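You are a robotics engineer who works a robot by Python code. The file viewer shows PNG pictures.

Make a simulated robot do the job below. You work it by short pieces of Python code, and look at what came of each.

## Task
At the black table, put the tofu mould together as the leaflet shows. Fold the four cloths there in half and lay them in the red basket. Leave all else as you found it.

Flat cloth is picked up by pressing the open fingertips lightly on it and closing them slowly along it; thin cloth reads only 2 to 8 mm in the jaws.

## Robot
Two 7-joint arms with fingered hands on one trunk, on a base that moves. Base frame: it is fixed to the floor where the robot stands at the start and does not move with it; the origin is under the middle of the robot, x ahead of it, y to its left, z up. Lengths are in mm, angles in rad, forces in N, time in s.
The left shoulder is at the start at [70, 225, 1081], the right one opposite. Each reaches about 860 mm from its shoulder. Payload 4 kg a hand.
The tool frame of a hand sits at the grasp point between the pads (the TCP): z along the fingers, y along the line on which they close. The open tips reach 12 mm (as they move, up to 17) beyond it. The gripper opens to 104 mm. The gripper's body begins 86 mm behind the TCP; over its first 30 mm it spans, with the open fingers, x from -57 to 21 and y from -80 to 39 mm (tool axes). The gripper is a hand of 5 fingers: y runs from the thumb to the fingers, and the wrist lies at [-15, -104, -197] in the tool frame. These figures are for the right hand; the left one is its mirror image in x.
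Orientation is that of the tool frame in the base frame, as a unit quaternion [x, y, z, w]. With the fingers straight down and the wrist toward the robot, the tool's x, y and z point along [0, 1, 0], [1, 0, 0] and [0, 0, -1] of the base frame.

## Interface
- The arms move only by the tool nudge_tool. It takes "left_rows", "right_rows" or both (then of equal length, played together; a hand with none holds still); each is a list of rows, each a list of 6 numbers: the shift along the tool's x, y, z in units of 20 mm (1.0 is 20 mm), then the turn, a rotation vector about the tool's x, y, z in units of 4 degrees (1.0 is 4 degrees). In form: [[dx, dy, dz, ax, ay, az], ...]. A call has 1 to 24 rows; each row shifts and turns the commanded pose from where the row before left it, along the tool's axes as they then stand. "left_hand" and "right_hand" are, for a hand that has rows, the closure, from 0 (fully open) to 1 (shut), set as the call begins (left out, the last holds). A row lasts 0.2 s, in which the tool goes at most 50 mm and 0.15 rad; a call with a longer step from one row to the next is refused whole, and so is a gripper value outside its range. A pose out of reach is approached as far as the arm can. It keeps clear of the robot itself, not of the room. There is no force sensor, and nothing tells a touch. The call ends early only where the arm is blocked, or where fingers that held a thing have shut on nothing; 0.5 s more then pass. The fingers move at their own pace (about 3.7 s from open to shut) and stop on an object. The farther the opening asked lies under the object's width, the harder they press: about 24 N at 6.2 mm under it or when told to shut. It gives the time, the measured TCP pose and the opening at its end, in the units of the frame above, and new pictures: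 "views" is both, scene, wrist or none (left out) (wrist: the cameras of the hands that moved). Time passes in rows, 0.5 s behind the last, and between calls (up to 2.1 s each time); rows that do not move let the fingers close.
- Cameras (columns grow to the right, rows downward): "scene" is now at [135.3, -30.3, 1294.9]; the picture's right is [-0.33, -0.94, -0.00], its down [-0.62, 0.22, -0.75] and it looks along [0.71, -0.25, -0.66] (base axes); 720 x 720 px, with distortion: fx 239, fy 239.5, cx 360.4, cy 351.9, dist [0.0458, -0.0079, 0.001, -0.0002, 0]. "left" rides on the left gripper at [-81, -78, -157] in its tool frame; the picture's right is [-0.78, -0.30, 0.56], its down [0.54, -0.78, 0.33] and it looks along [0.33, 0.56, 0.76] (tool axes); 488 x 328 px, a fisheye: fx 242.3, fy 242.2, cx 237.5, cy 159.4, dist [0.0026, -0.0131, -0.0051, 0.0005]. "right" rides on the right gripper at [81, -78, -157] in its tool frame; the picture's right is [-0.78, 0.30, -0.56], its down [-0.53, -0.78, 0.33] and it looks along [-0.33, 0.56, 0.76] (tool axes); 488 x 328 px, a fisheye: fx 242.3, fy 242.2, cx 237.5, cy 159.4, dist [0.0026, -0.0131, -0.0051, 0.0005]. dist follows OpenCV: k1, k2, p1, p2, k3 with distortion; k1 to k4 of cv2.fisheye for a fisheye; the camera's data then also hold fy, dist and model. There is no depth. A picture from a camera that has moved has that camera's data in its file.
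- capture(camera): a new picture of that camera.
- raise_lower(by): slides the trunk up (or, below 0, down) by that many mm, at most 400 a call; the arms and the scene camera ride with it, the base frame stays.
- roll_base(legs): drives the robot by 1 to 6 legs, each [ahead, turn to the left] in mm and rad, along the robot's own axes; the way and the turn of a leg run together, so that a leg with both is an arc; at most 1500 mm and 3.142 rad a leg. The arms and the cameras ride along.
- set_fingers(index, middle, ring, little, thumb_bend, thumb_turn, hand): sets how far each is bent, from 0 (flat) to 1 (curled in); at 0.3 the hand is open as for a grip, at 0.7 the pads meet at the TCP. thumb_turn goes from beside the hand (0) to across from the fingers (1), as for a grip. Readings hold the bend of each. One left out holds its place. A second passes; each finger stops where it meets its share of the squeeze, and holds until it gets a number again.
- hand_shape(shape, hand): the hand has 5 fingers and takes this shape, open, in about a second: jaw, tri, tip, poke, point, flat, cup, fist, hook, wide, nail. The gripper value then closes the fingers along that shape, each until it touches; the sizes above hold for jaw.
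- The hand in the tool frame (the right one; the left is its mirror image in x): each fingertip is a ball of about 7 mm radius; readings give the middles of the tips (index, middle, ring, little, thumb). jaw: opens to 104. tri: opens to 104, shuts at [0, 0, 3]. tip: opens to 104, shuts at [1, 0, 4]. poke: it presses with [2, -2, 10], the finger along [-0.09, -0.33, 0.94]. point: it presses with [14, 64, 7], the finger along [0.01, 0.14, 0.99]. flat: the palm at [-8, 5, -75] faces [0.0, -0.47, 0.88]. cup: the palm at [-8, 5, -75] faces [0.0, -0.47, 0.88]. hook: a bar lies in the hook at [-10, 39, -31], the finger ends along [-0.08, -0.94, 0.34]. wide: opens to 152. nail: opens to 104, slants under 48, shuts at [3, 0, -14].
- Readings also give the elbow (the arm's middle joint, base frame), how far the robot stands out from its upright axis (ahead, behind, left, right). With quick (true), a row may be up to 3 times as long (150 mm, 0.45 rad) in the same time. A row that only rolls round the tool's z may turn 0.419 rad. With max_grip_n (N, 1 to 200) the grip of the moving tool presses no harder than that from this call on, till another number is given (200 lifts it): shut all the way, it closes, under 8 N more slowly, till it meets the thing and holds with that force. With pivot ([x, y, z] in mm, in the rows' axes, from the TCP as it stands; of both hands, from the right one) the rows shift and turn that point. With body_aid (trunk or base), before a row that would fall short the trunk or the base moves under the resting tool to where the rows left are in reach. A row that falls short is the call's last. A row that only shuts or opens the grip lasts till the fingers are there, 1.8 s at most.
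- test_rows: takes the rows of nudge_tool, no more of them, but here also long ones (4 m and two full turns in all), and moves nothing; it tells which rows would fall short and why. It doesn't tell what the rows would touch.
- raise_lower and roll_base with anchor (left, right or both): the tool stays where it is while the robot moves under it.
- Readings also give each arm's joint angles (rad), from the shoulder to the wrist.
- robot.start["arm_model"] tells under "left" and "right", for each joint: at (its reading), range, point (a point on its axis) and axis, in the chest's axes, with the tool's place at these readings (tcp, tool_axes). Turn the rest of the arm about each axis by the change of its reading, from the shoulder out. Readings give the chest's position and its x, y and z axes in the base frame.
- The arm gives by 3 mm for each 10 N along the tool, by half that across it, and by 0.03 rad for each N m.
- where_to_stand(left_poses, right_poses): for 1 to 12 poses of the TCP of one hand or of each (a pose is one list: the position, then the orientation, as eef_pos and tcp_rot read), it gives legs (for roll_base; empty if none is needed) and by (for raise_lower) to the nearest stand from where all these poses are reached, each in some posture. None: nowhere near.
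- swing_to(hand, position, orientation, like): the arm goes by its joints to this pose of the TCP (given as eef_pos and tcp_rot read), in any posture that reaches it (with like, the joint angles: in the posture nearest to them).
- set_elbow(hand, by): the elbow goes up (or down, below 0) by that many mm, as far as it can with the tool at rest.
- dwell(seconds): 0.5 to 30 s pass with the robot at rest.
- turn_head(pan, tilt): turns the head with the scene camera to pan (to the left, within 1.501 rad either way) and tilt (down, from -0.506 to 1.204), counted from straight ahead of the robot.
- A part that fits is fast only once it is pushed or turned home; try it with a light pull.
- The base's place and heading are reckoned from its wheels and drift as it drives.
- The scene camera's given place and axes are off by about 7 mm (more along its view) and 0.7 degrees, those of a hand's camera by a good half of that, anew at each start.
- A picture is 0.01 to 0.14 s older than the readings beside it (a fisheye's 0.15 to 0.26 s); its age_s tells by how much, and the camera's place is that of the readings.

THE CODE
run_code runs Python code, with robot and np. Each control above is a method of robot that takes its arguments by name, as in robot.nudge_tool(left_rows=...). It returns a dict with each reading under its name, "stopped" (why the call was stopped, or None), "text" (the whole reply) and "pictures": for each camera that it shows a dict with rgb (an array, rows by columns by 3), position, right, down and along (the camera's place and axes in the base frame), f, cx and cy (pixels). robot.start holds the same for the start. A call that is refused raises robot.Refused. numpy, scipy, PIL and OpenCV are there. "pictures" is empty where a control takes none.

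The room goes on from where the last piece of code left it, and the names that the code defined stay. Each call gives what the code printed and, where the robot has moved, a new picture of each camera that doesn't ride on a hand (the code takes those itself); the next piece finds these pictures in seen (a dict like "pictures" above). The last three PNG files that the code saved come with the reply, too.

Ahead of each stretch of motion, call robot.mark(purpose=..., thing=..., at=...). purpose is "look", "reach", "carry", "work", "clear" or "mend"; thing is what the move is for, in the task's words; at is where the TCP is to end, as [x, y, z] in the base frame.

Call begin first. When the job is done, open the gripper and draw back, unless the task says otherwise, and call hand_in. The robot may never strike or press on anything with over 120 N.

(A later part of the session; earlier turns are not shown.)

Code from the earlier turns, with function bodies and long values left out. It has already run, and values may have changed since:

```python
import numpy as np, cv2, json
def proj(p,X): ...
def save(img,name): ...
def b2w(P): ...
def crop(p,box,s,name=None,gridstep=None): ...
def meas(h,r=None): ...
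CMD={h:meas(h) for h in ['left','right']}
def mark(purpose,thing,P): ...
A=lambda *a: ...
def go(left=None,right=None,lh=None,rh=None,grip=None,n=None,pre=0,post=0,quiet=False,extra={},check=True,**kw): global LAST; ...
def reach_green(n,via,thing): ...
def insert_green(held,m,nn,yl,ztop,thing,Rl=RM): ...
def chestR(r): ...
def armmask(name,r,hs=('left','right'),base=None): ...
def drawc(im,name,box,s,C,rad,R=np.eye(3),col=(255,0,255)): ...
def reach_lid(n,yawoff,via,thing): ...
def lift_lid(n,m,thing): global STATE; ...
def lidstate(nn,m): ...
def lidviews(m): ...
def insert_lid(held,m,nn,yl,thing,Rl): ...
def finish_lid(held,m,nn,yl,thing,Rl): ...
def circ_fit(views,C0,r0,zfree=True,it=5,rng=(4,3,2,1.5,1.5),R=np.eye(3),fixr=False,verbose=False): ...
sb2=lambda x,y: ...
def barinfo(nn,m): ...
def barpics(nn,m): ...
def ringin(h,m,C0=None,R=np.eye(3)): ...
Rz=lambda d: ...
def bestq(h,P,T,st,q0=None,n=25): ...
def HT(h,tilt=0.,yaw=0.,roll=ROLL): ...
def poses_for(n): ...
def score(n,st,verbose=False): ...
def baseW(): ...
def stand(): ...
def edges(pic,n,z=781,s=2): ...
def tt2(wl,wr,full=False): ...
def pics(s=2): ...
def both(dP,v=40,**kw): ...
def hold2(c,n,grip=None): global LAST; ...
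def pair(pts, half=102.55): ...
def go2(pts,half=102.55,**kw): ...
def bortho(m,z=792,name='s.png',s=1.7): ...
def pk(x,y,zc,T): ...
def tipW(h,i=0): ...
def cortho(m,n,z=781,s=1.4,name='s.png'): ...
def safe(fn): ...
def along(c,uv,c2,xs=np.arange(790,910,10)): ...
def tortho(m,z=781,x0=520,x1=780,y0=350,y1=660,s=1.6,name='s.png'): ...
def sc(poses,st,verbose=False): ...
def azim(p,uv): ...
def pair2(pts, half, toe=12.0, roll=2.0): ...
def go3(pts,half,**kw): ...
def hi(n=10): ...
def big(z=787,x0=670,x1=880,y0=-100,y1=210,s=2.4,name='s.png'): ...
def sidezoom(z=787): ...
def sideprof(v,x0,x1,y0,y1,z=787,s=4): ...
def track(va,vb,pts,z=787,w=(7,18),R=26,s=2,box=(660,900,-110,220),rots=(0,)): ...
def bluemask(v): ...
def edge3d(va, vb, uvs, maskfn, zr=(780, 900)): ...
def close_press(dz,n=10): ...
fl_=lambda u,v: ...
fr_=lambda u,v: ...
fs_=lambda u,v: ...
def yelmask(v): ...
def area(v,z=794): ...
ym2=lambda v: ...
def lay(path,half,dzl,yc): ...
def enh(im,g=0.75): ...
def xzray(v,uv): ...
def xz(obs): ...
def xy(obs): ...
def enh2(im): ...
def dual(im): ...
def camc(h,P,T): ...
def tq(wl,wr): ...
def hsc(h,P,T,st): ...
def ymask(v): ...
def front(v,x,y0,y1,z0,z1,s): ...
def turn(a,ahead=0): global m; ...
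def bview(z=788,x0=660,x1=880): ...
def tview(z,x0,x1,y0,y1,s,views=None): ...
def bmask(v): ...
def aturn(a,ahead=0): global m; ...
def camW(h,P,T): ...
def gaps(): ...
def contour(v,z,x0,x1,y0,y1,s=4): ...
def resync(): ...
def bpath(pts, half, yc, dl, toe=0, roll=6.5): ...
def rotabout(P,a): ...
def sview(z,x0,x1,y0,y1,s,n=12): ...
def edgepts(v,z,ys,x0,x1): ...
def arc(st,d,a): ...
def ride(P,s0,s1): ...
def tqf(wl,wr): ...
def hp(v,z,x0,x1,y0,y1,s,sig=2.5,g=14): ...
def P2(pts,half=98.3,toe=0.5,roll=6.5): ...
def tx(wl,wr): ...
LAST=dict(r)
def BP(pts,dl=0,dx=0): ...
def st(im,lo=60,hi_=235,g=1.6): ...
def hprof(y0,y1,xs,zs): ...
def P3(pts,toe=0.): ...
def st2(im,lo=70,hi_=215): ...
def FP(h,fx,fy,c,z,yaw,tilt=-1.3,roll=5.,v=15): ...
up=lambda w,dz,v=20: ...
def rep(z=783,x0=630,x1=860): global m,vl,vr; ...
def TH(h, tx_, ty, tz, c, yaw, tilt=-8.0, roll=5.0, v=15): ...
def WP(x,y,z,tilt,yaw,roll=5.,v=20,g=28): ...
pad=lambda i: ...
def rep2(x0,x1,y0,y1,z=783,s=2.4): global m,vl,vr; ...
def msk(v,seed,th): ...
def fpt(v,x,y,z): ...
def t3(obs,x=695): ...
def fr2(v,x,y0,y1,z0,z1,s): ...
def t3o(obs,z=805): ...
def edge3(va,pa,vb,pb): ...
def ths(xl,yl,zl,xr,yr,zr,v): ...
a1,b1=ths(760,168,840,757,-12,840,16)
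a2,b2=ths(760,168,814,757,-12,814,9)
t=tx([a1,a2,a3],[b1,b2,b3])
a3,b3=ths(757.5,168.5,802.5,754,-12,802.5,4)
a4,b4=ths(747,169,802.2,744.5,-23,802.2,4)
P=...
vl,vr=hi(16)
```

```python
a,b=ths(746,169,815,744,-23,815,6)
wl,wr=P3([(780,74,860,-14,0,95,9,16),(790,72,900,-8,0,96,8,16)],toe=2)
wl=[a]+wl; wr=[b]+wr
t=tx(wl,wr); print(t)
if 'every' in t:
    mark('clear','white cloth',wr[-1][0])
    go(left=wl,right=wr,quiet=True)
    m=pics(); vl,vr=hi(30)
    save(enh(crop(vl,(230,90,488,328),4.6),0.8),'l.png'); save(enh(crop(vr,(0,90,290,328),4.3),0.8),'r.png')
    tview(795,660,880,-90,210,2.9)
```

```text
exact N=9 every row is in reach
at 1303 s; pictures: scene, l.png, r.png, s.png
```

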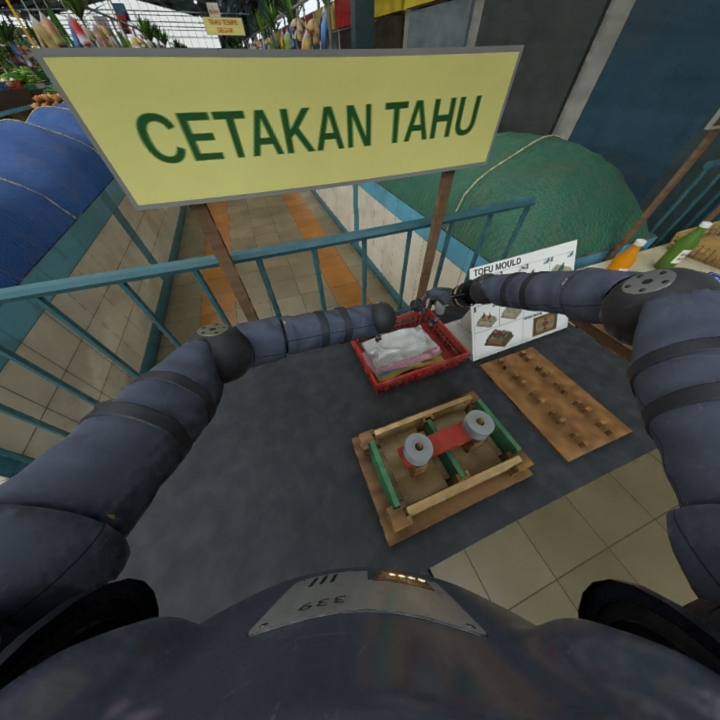

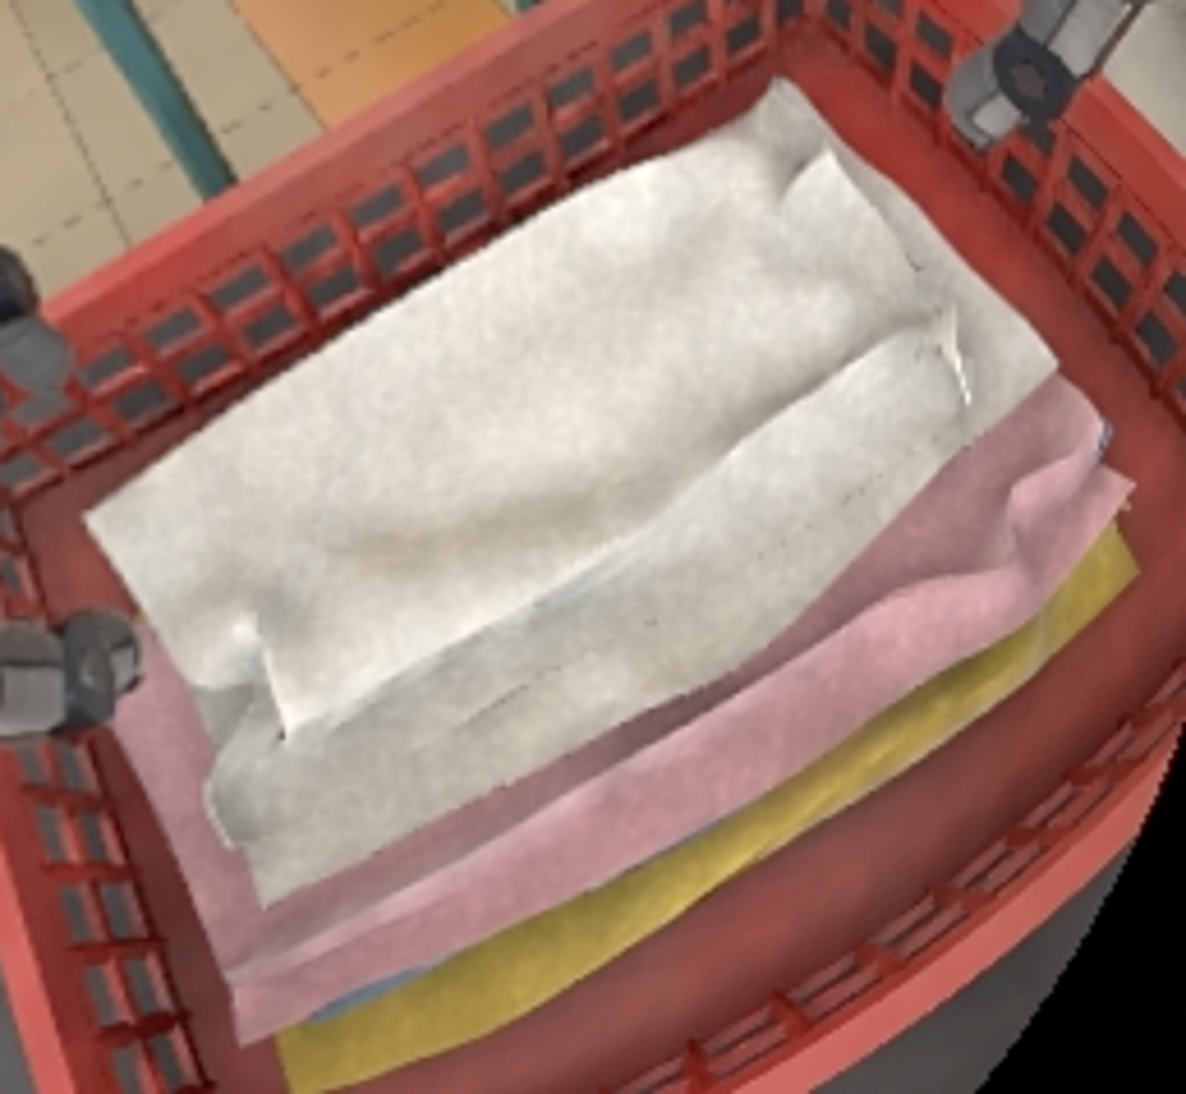

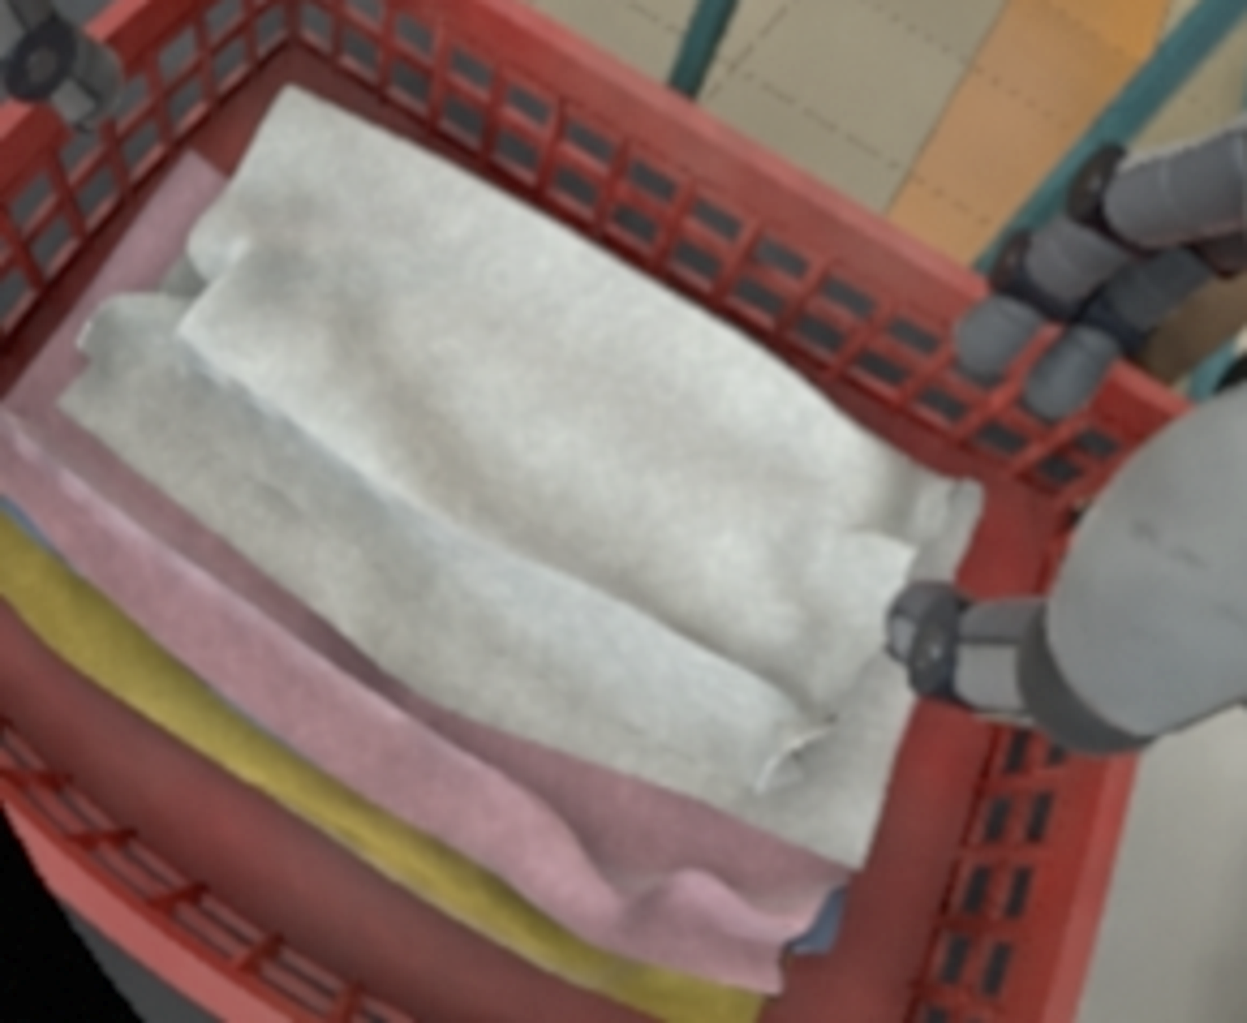

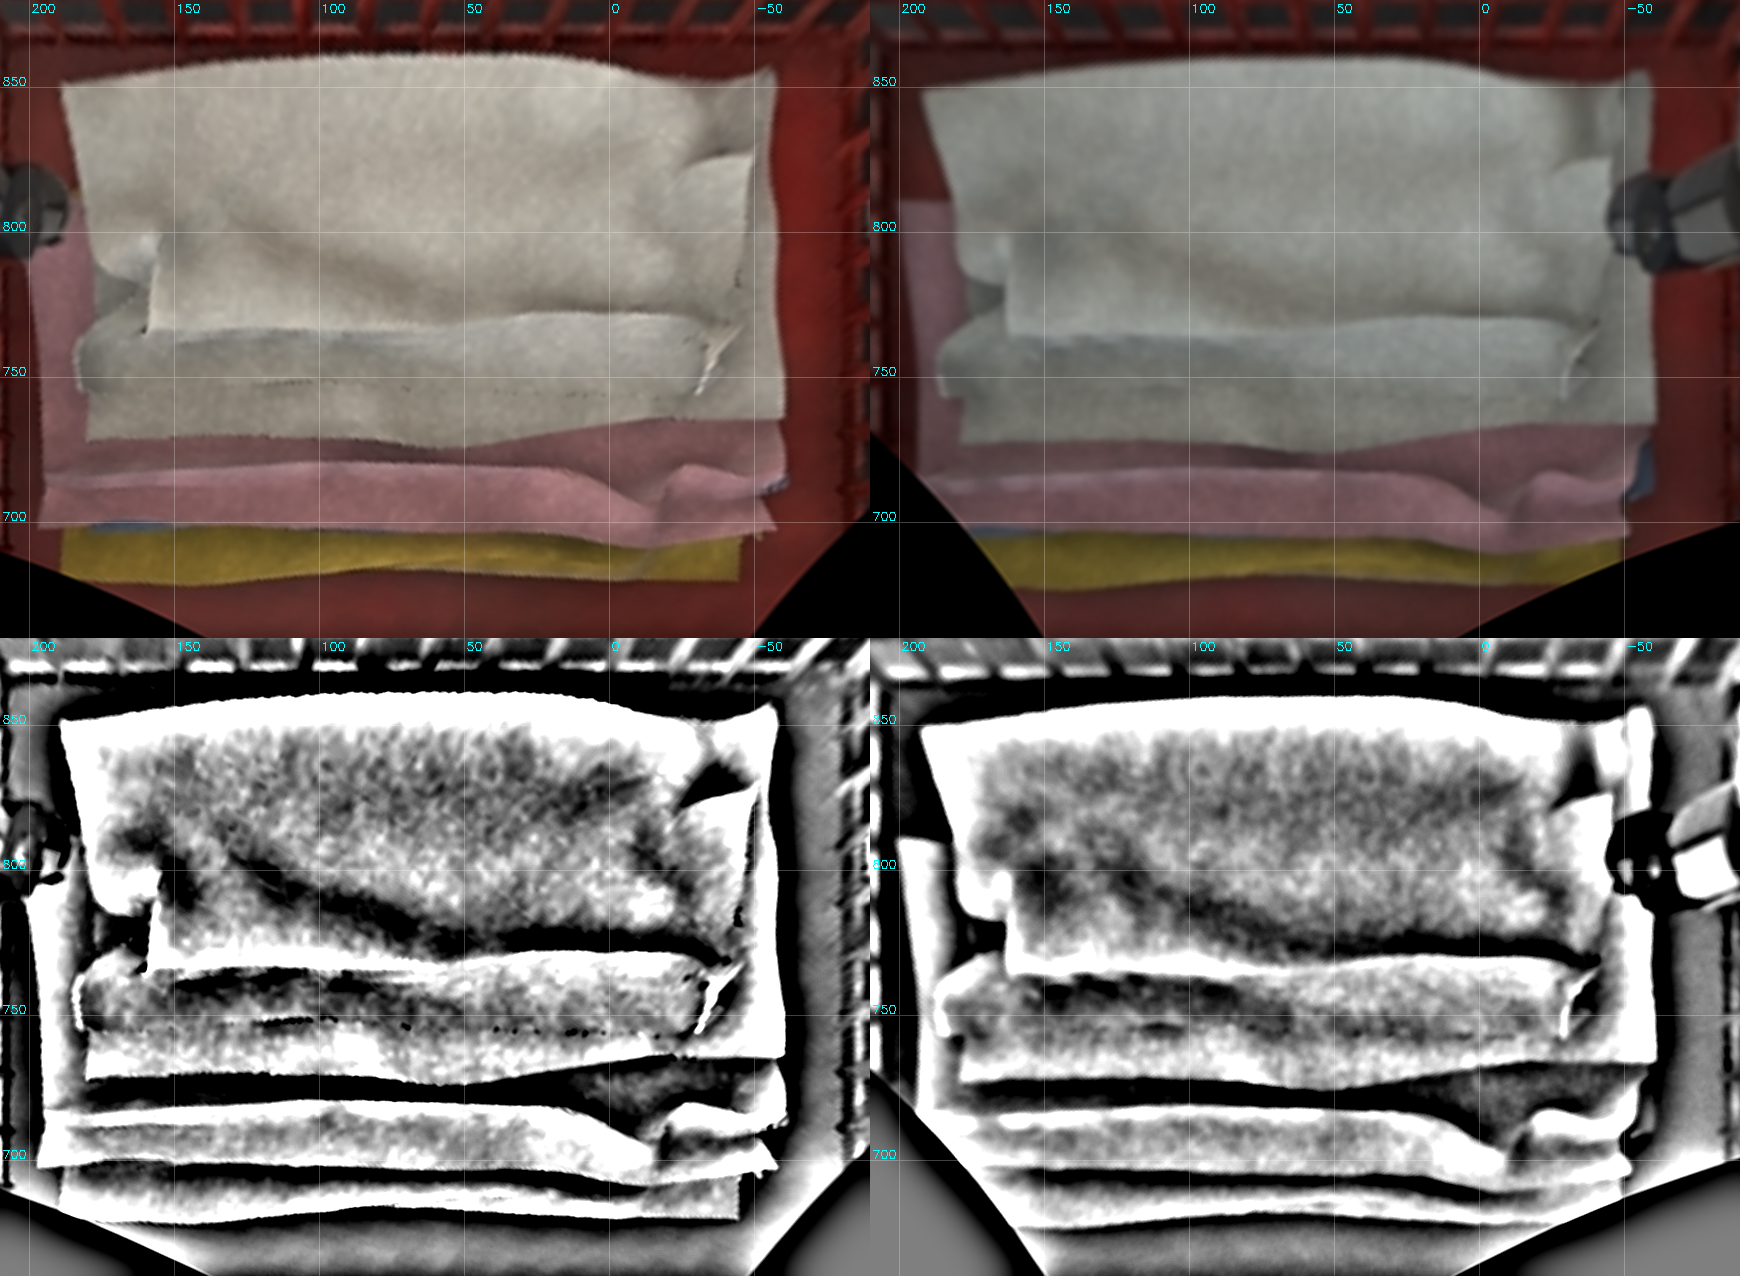

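```python
vl,vr=hi(40)
uv=proj(vl,A(765,-35,797))[0]; bl=(int(uv[0])-35,int(uv[1])-35,int(uv[0])+35,int(uv[1])+30)
uv=proj(vr,A(765,-35,797))[0]; br=(int(uv[0])-35,int(uv[1])-35,int(uv[0])+35,int(uv[1])+30)
def hc(im,lo=0.25):
    g=im.astype(np.float32); c=g.mean(2); med=np.median(c[c>np.percentile(c,40)])
    return np.clip((g-med)*3.5+150,0,255).astype(np.uint8)
a=crop(vl,bl,12); b=crop(vr,br,12)
save(np.hstack([hc(a),hc(b)]),'l.png')
tview(797,720,830,-75,25,7)
```

```text
at 1303 s; pictures: l.png, s.png
```

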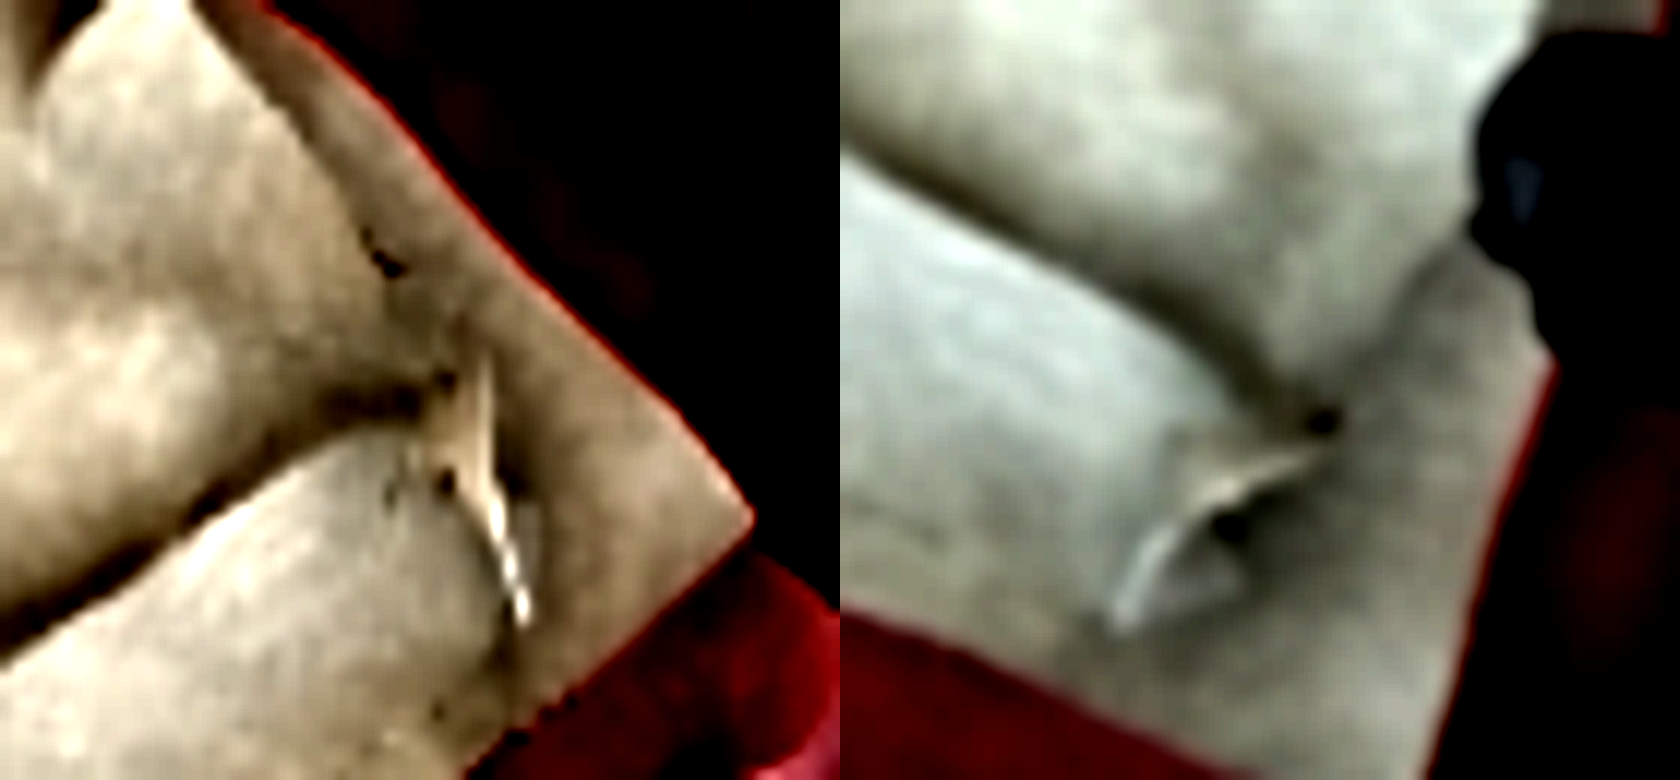

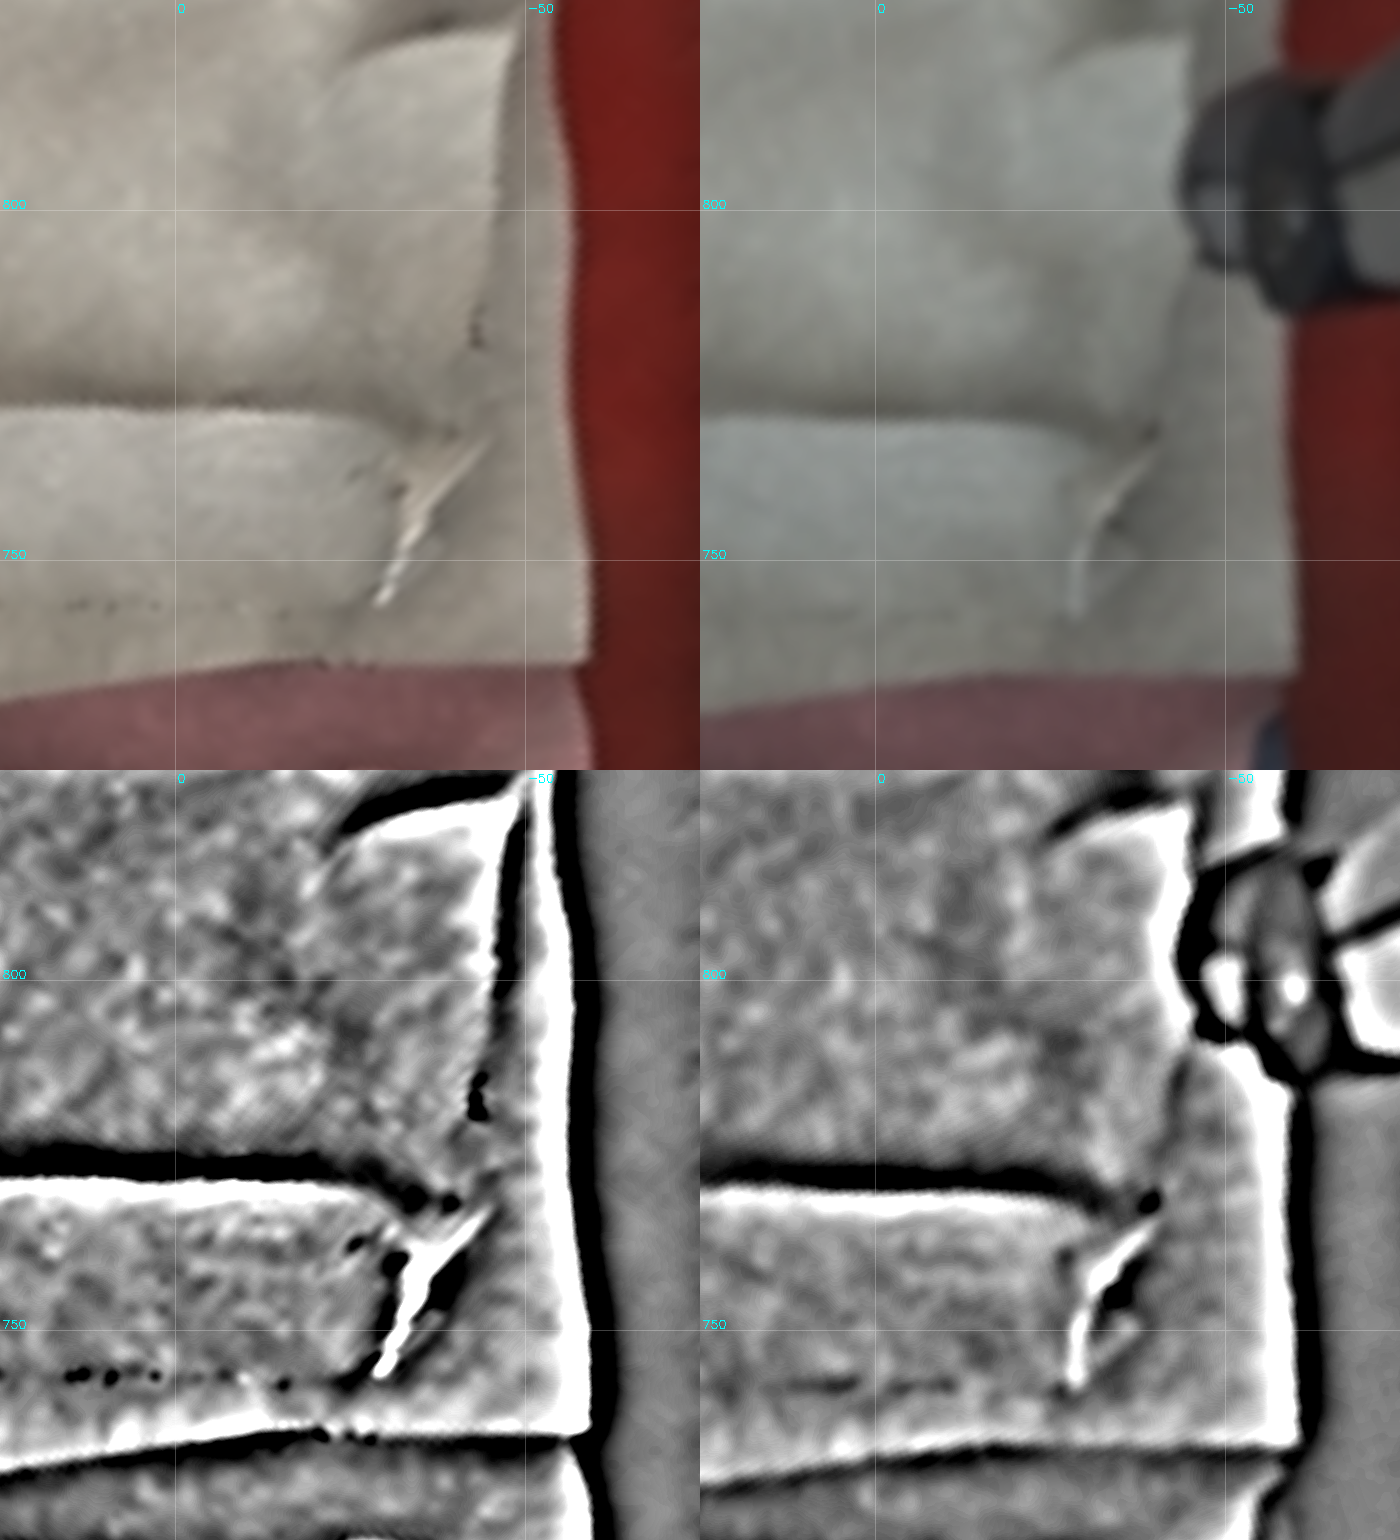

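```python
f=lambda x,y,z,v: TH('right',x,y,z,0.6,2,-18,9.5,v=v)
wr=[f(752,-8,835,18),f(751,-6,810,10),f(750.5,-6,799.5,4),f(746,-23,799.3,4)]
t=tx(None,wr); print(t,[np.linalg.norm(camW('left',*CMD['left'])-camW('right',w[0],w[1])).round() for w in wr])
if 'every' in t:
    mark('work','white cloth: centre the top hem',wr[-1][0])
    go(right=wr,post=1,quiet=True)
    print(meas('right')[0].round(1),CMD['right'][0].round(1),tipW('right',4).round(1))
    m=pics(); vl,vr=hi(20)
    save(enh(crop(vl,(230,90,488,328),4.6),0.8),'l.png'); save(enh(crop(vr,(0,50,290,310),4.1),0.8),'r.png')
    tview(795,680,880,-90,210,2.9)
```

```text
exact N=14 every row is in reach [np.float64(108.0), np.float64(125.0), np.float64(134.0), np.float64(145.0)]
[773.8 -22.6 810.6] [773.5 -22.6 809.9] [748.5 -23.4 799. ]
at 1306 s; pictures: scene, l.png, r.png, s.png
```

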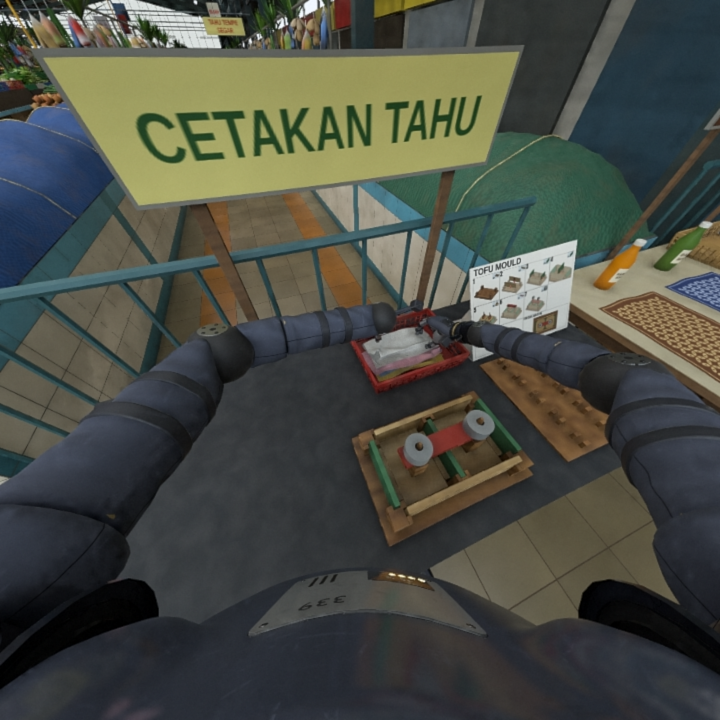

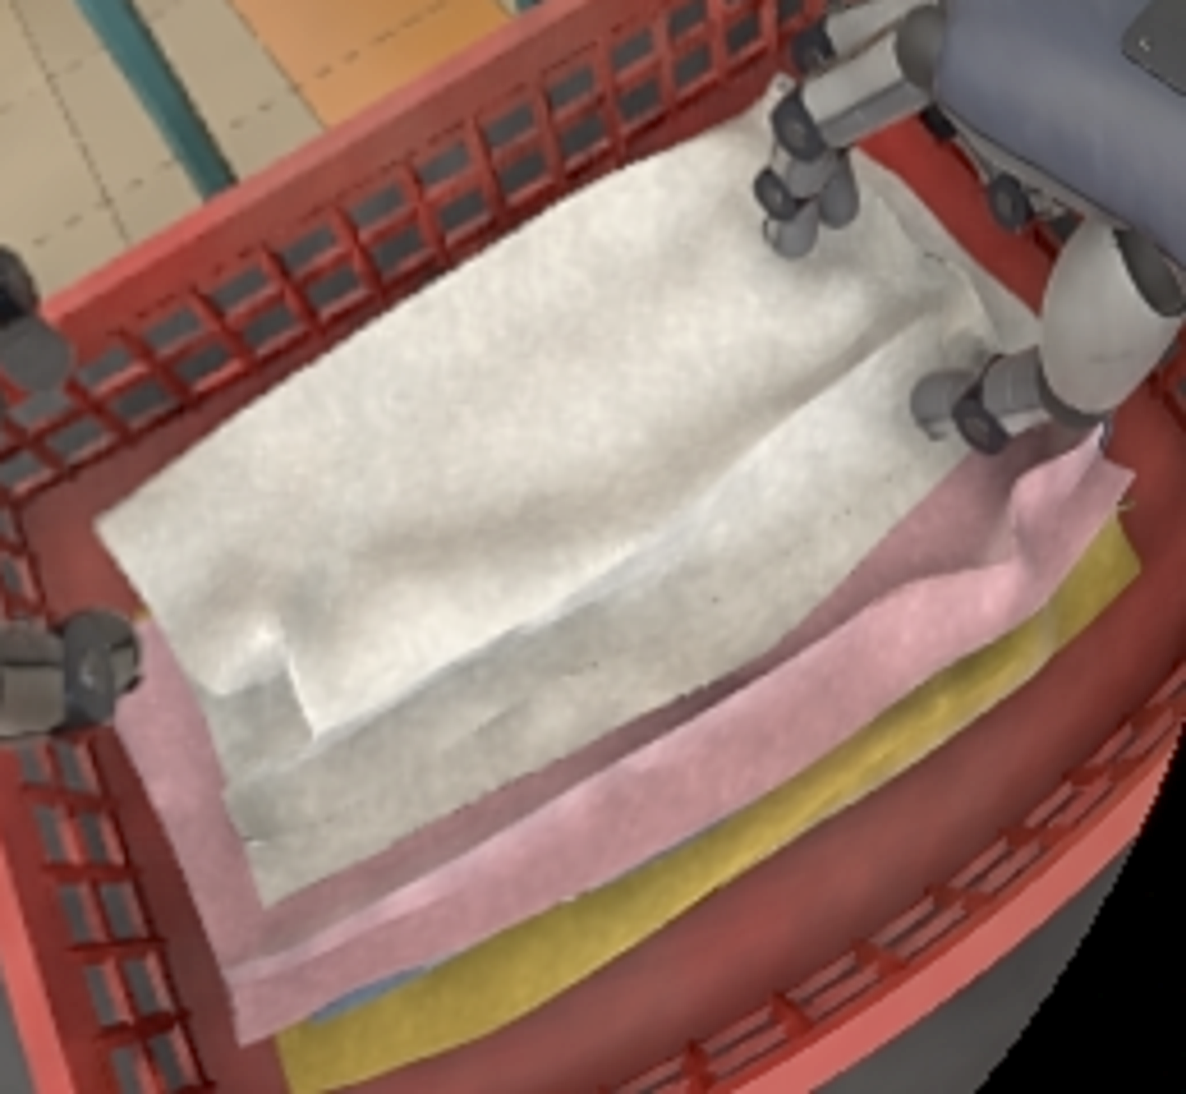

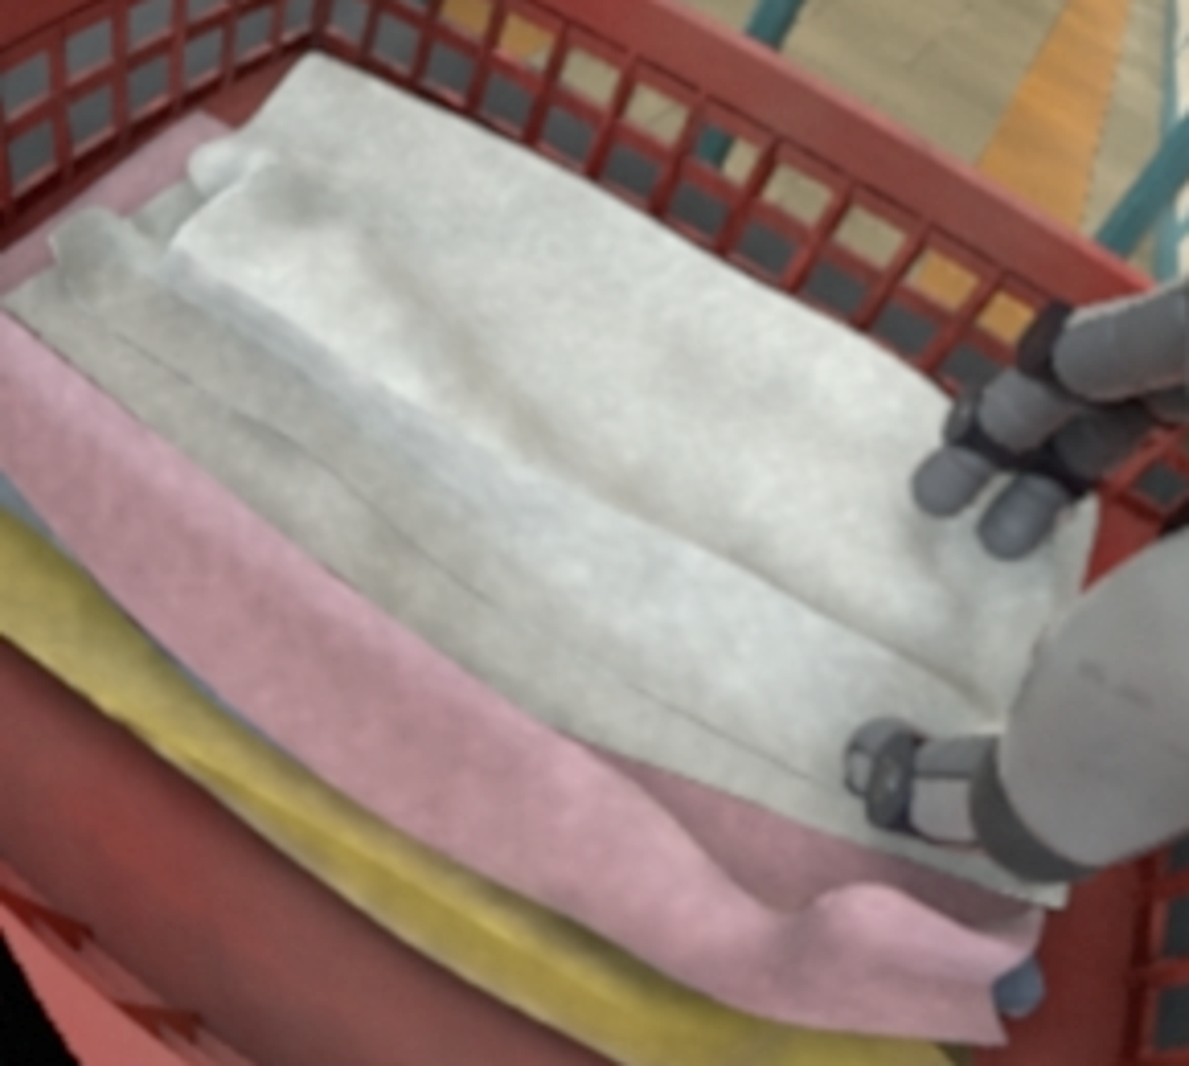

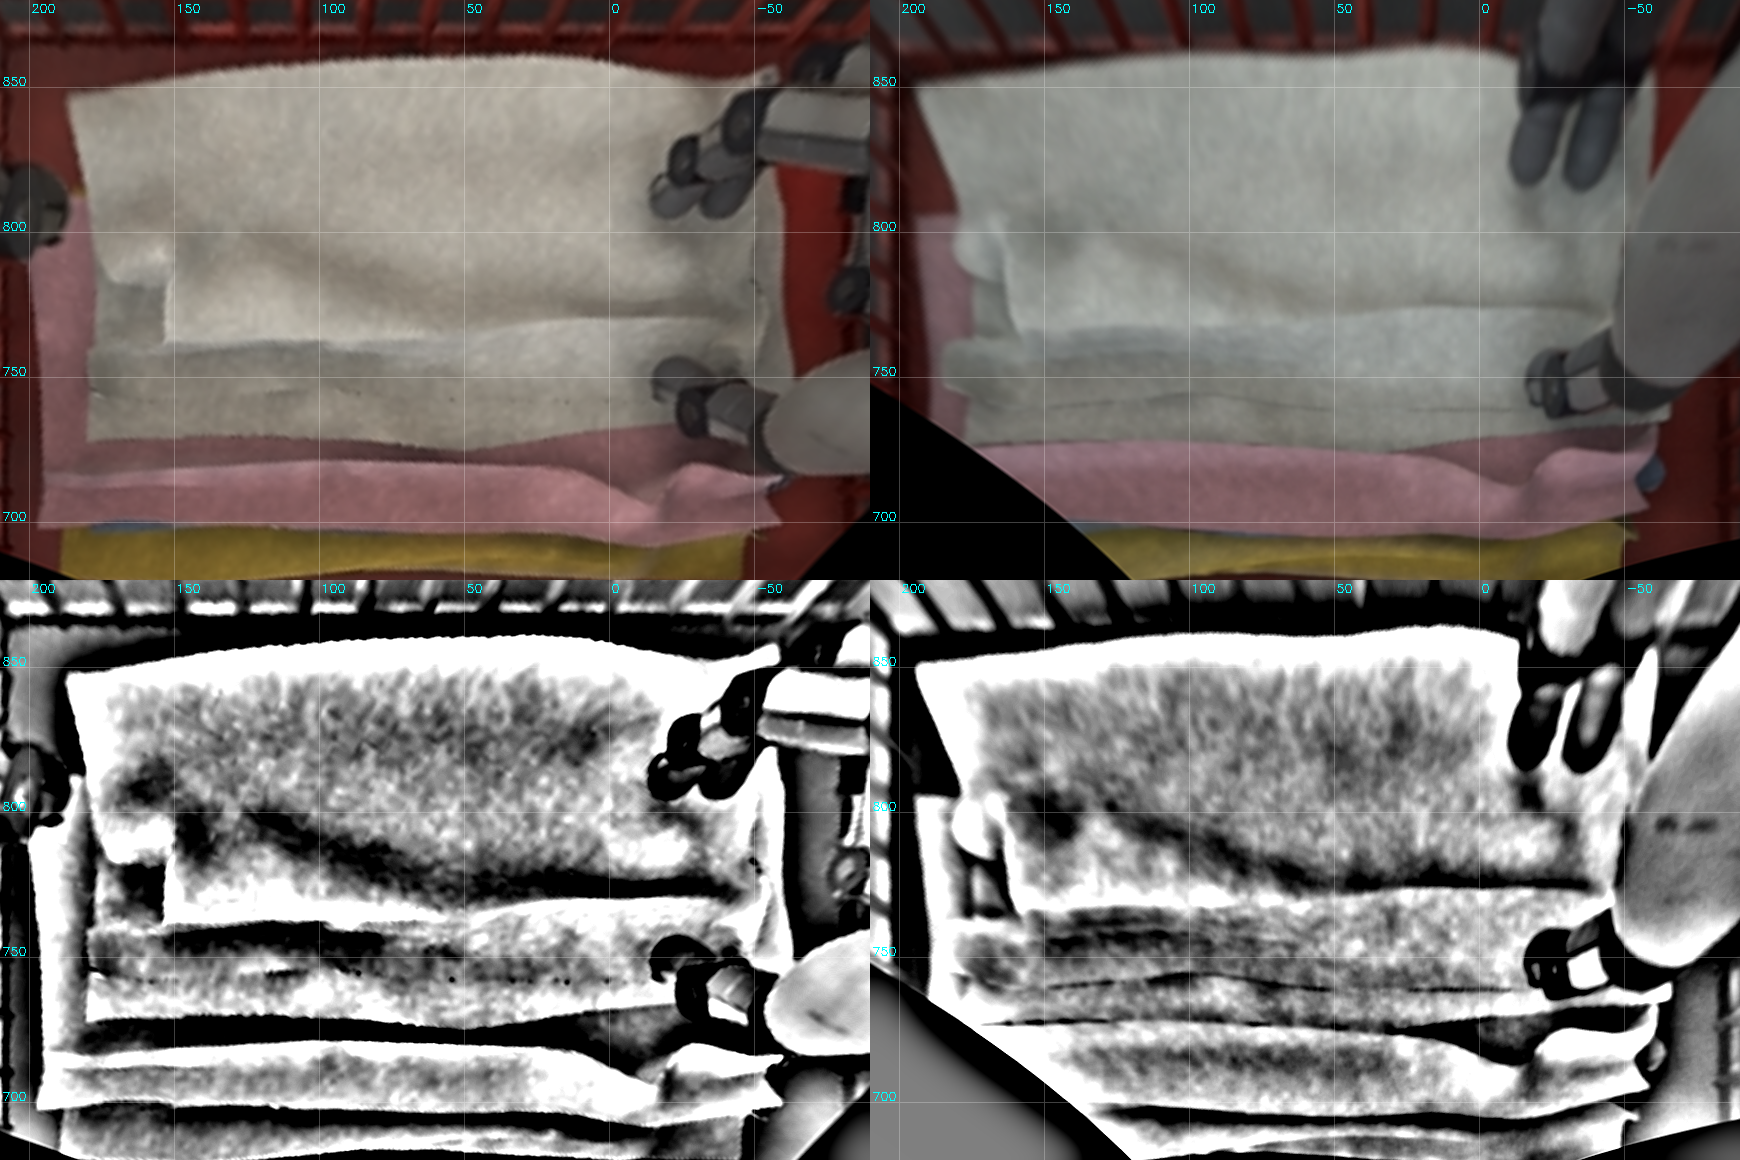

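```python
a,b=P3([(780,74,860,-14,0,95,9,16),(790,72,900,-8,0,96,8,16)],toe=2)
wr=[f(746,-23,815,6)]+b
t=tx(None,wr); print(t)
if 'every' in t:
    mark('clear','white cloth',wr[-1][0])
    go(right=wr,quiet=True)
    m=pics(); vl,vr=hi(30)
    save(enh(crop(vl,(230,90,488,328),4.6),0.8),'l.png'); save(enh(crop(vr,(0,90,290,328),4.3),0.8),'r.png')
    tview(795,660,880,-90,210,2.9)
```

```text
exact N=9 every row is in reach
at 1308 s; pictures: scene, l.png, r.png, s.png
```

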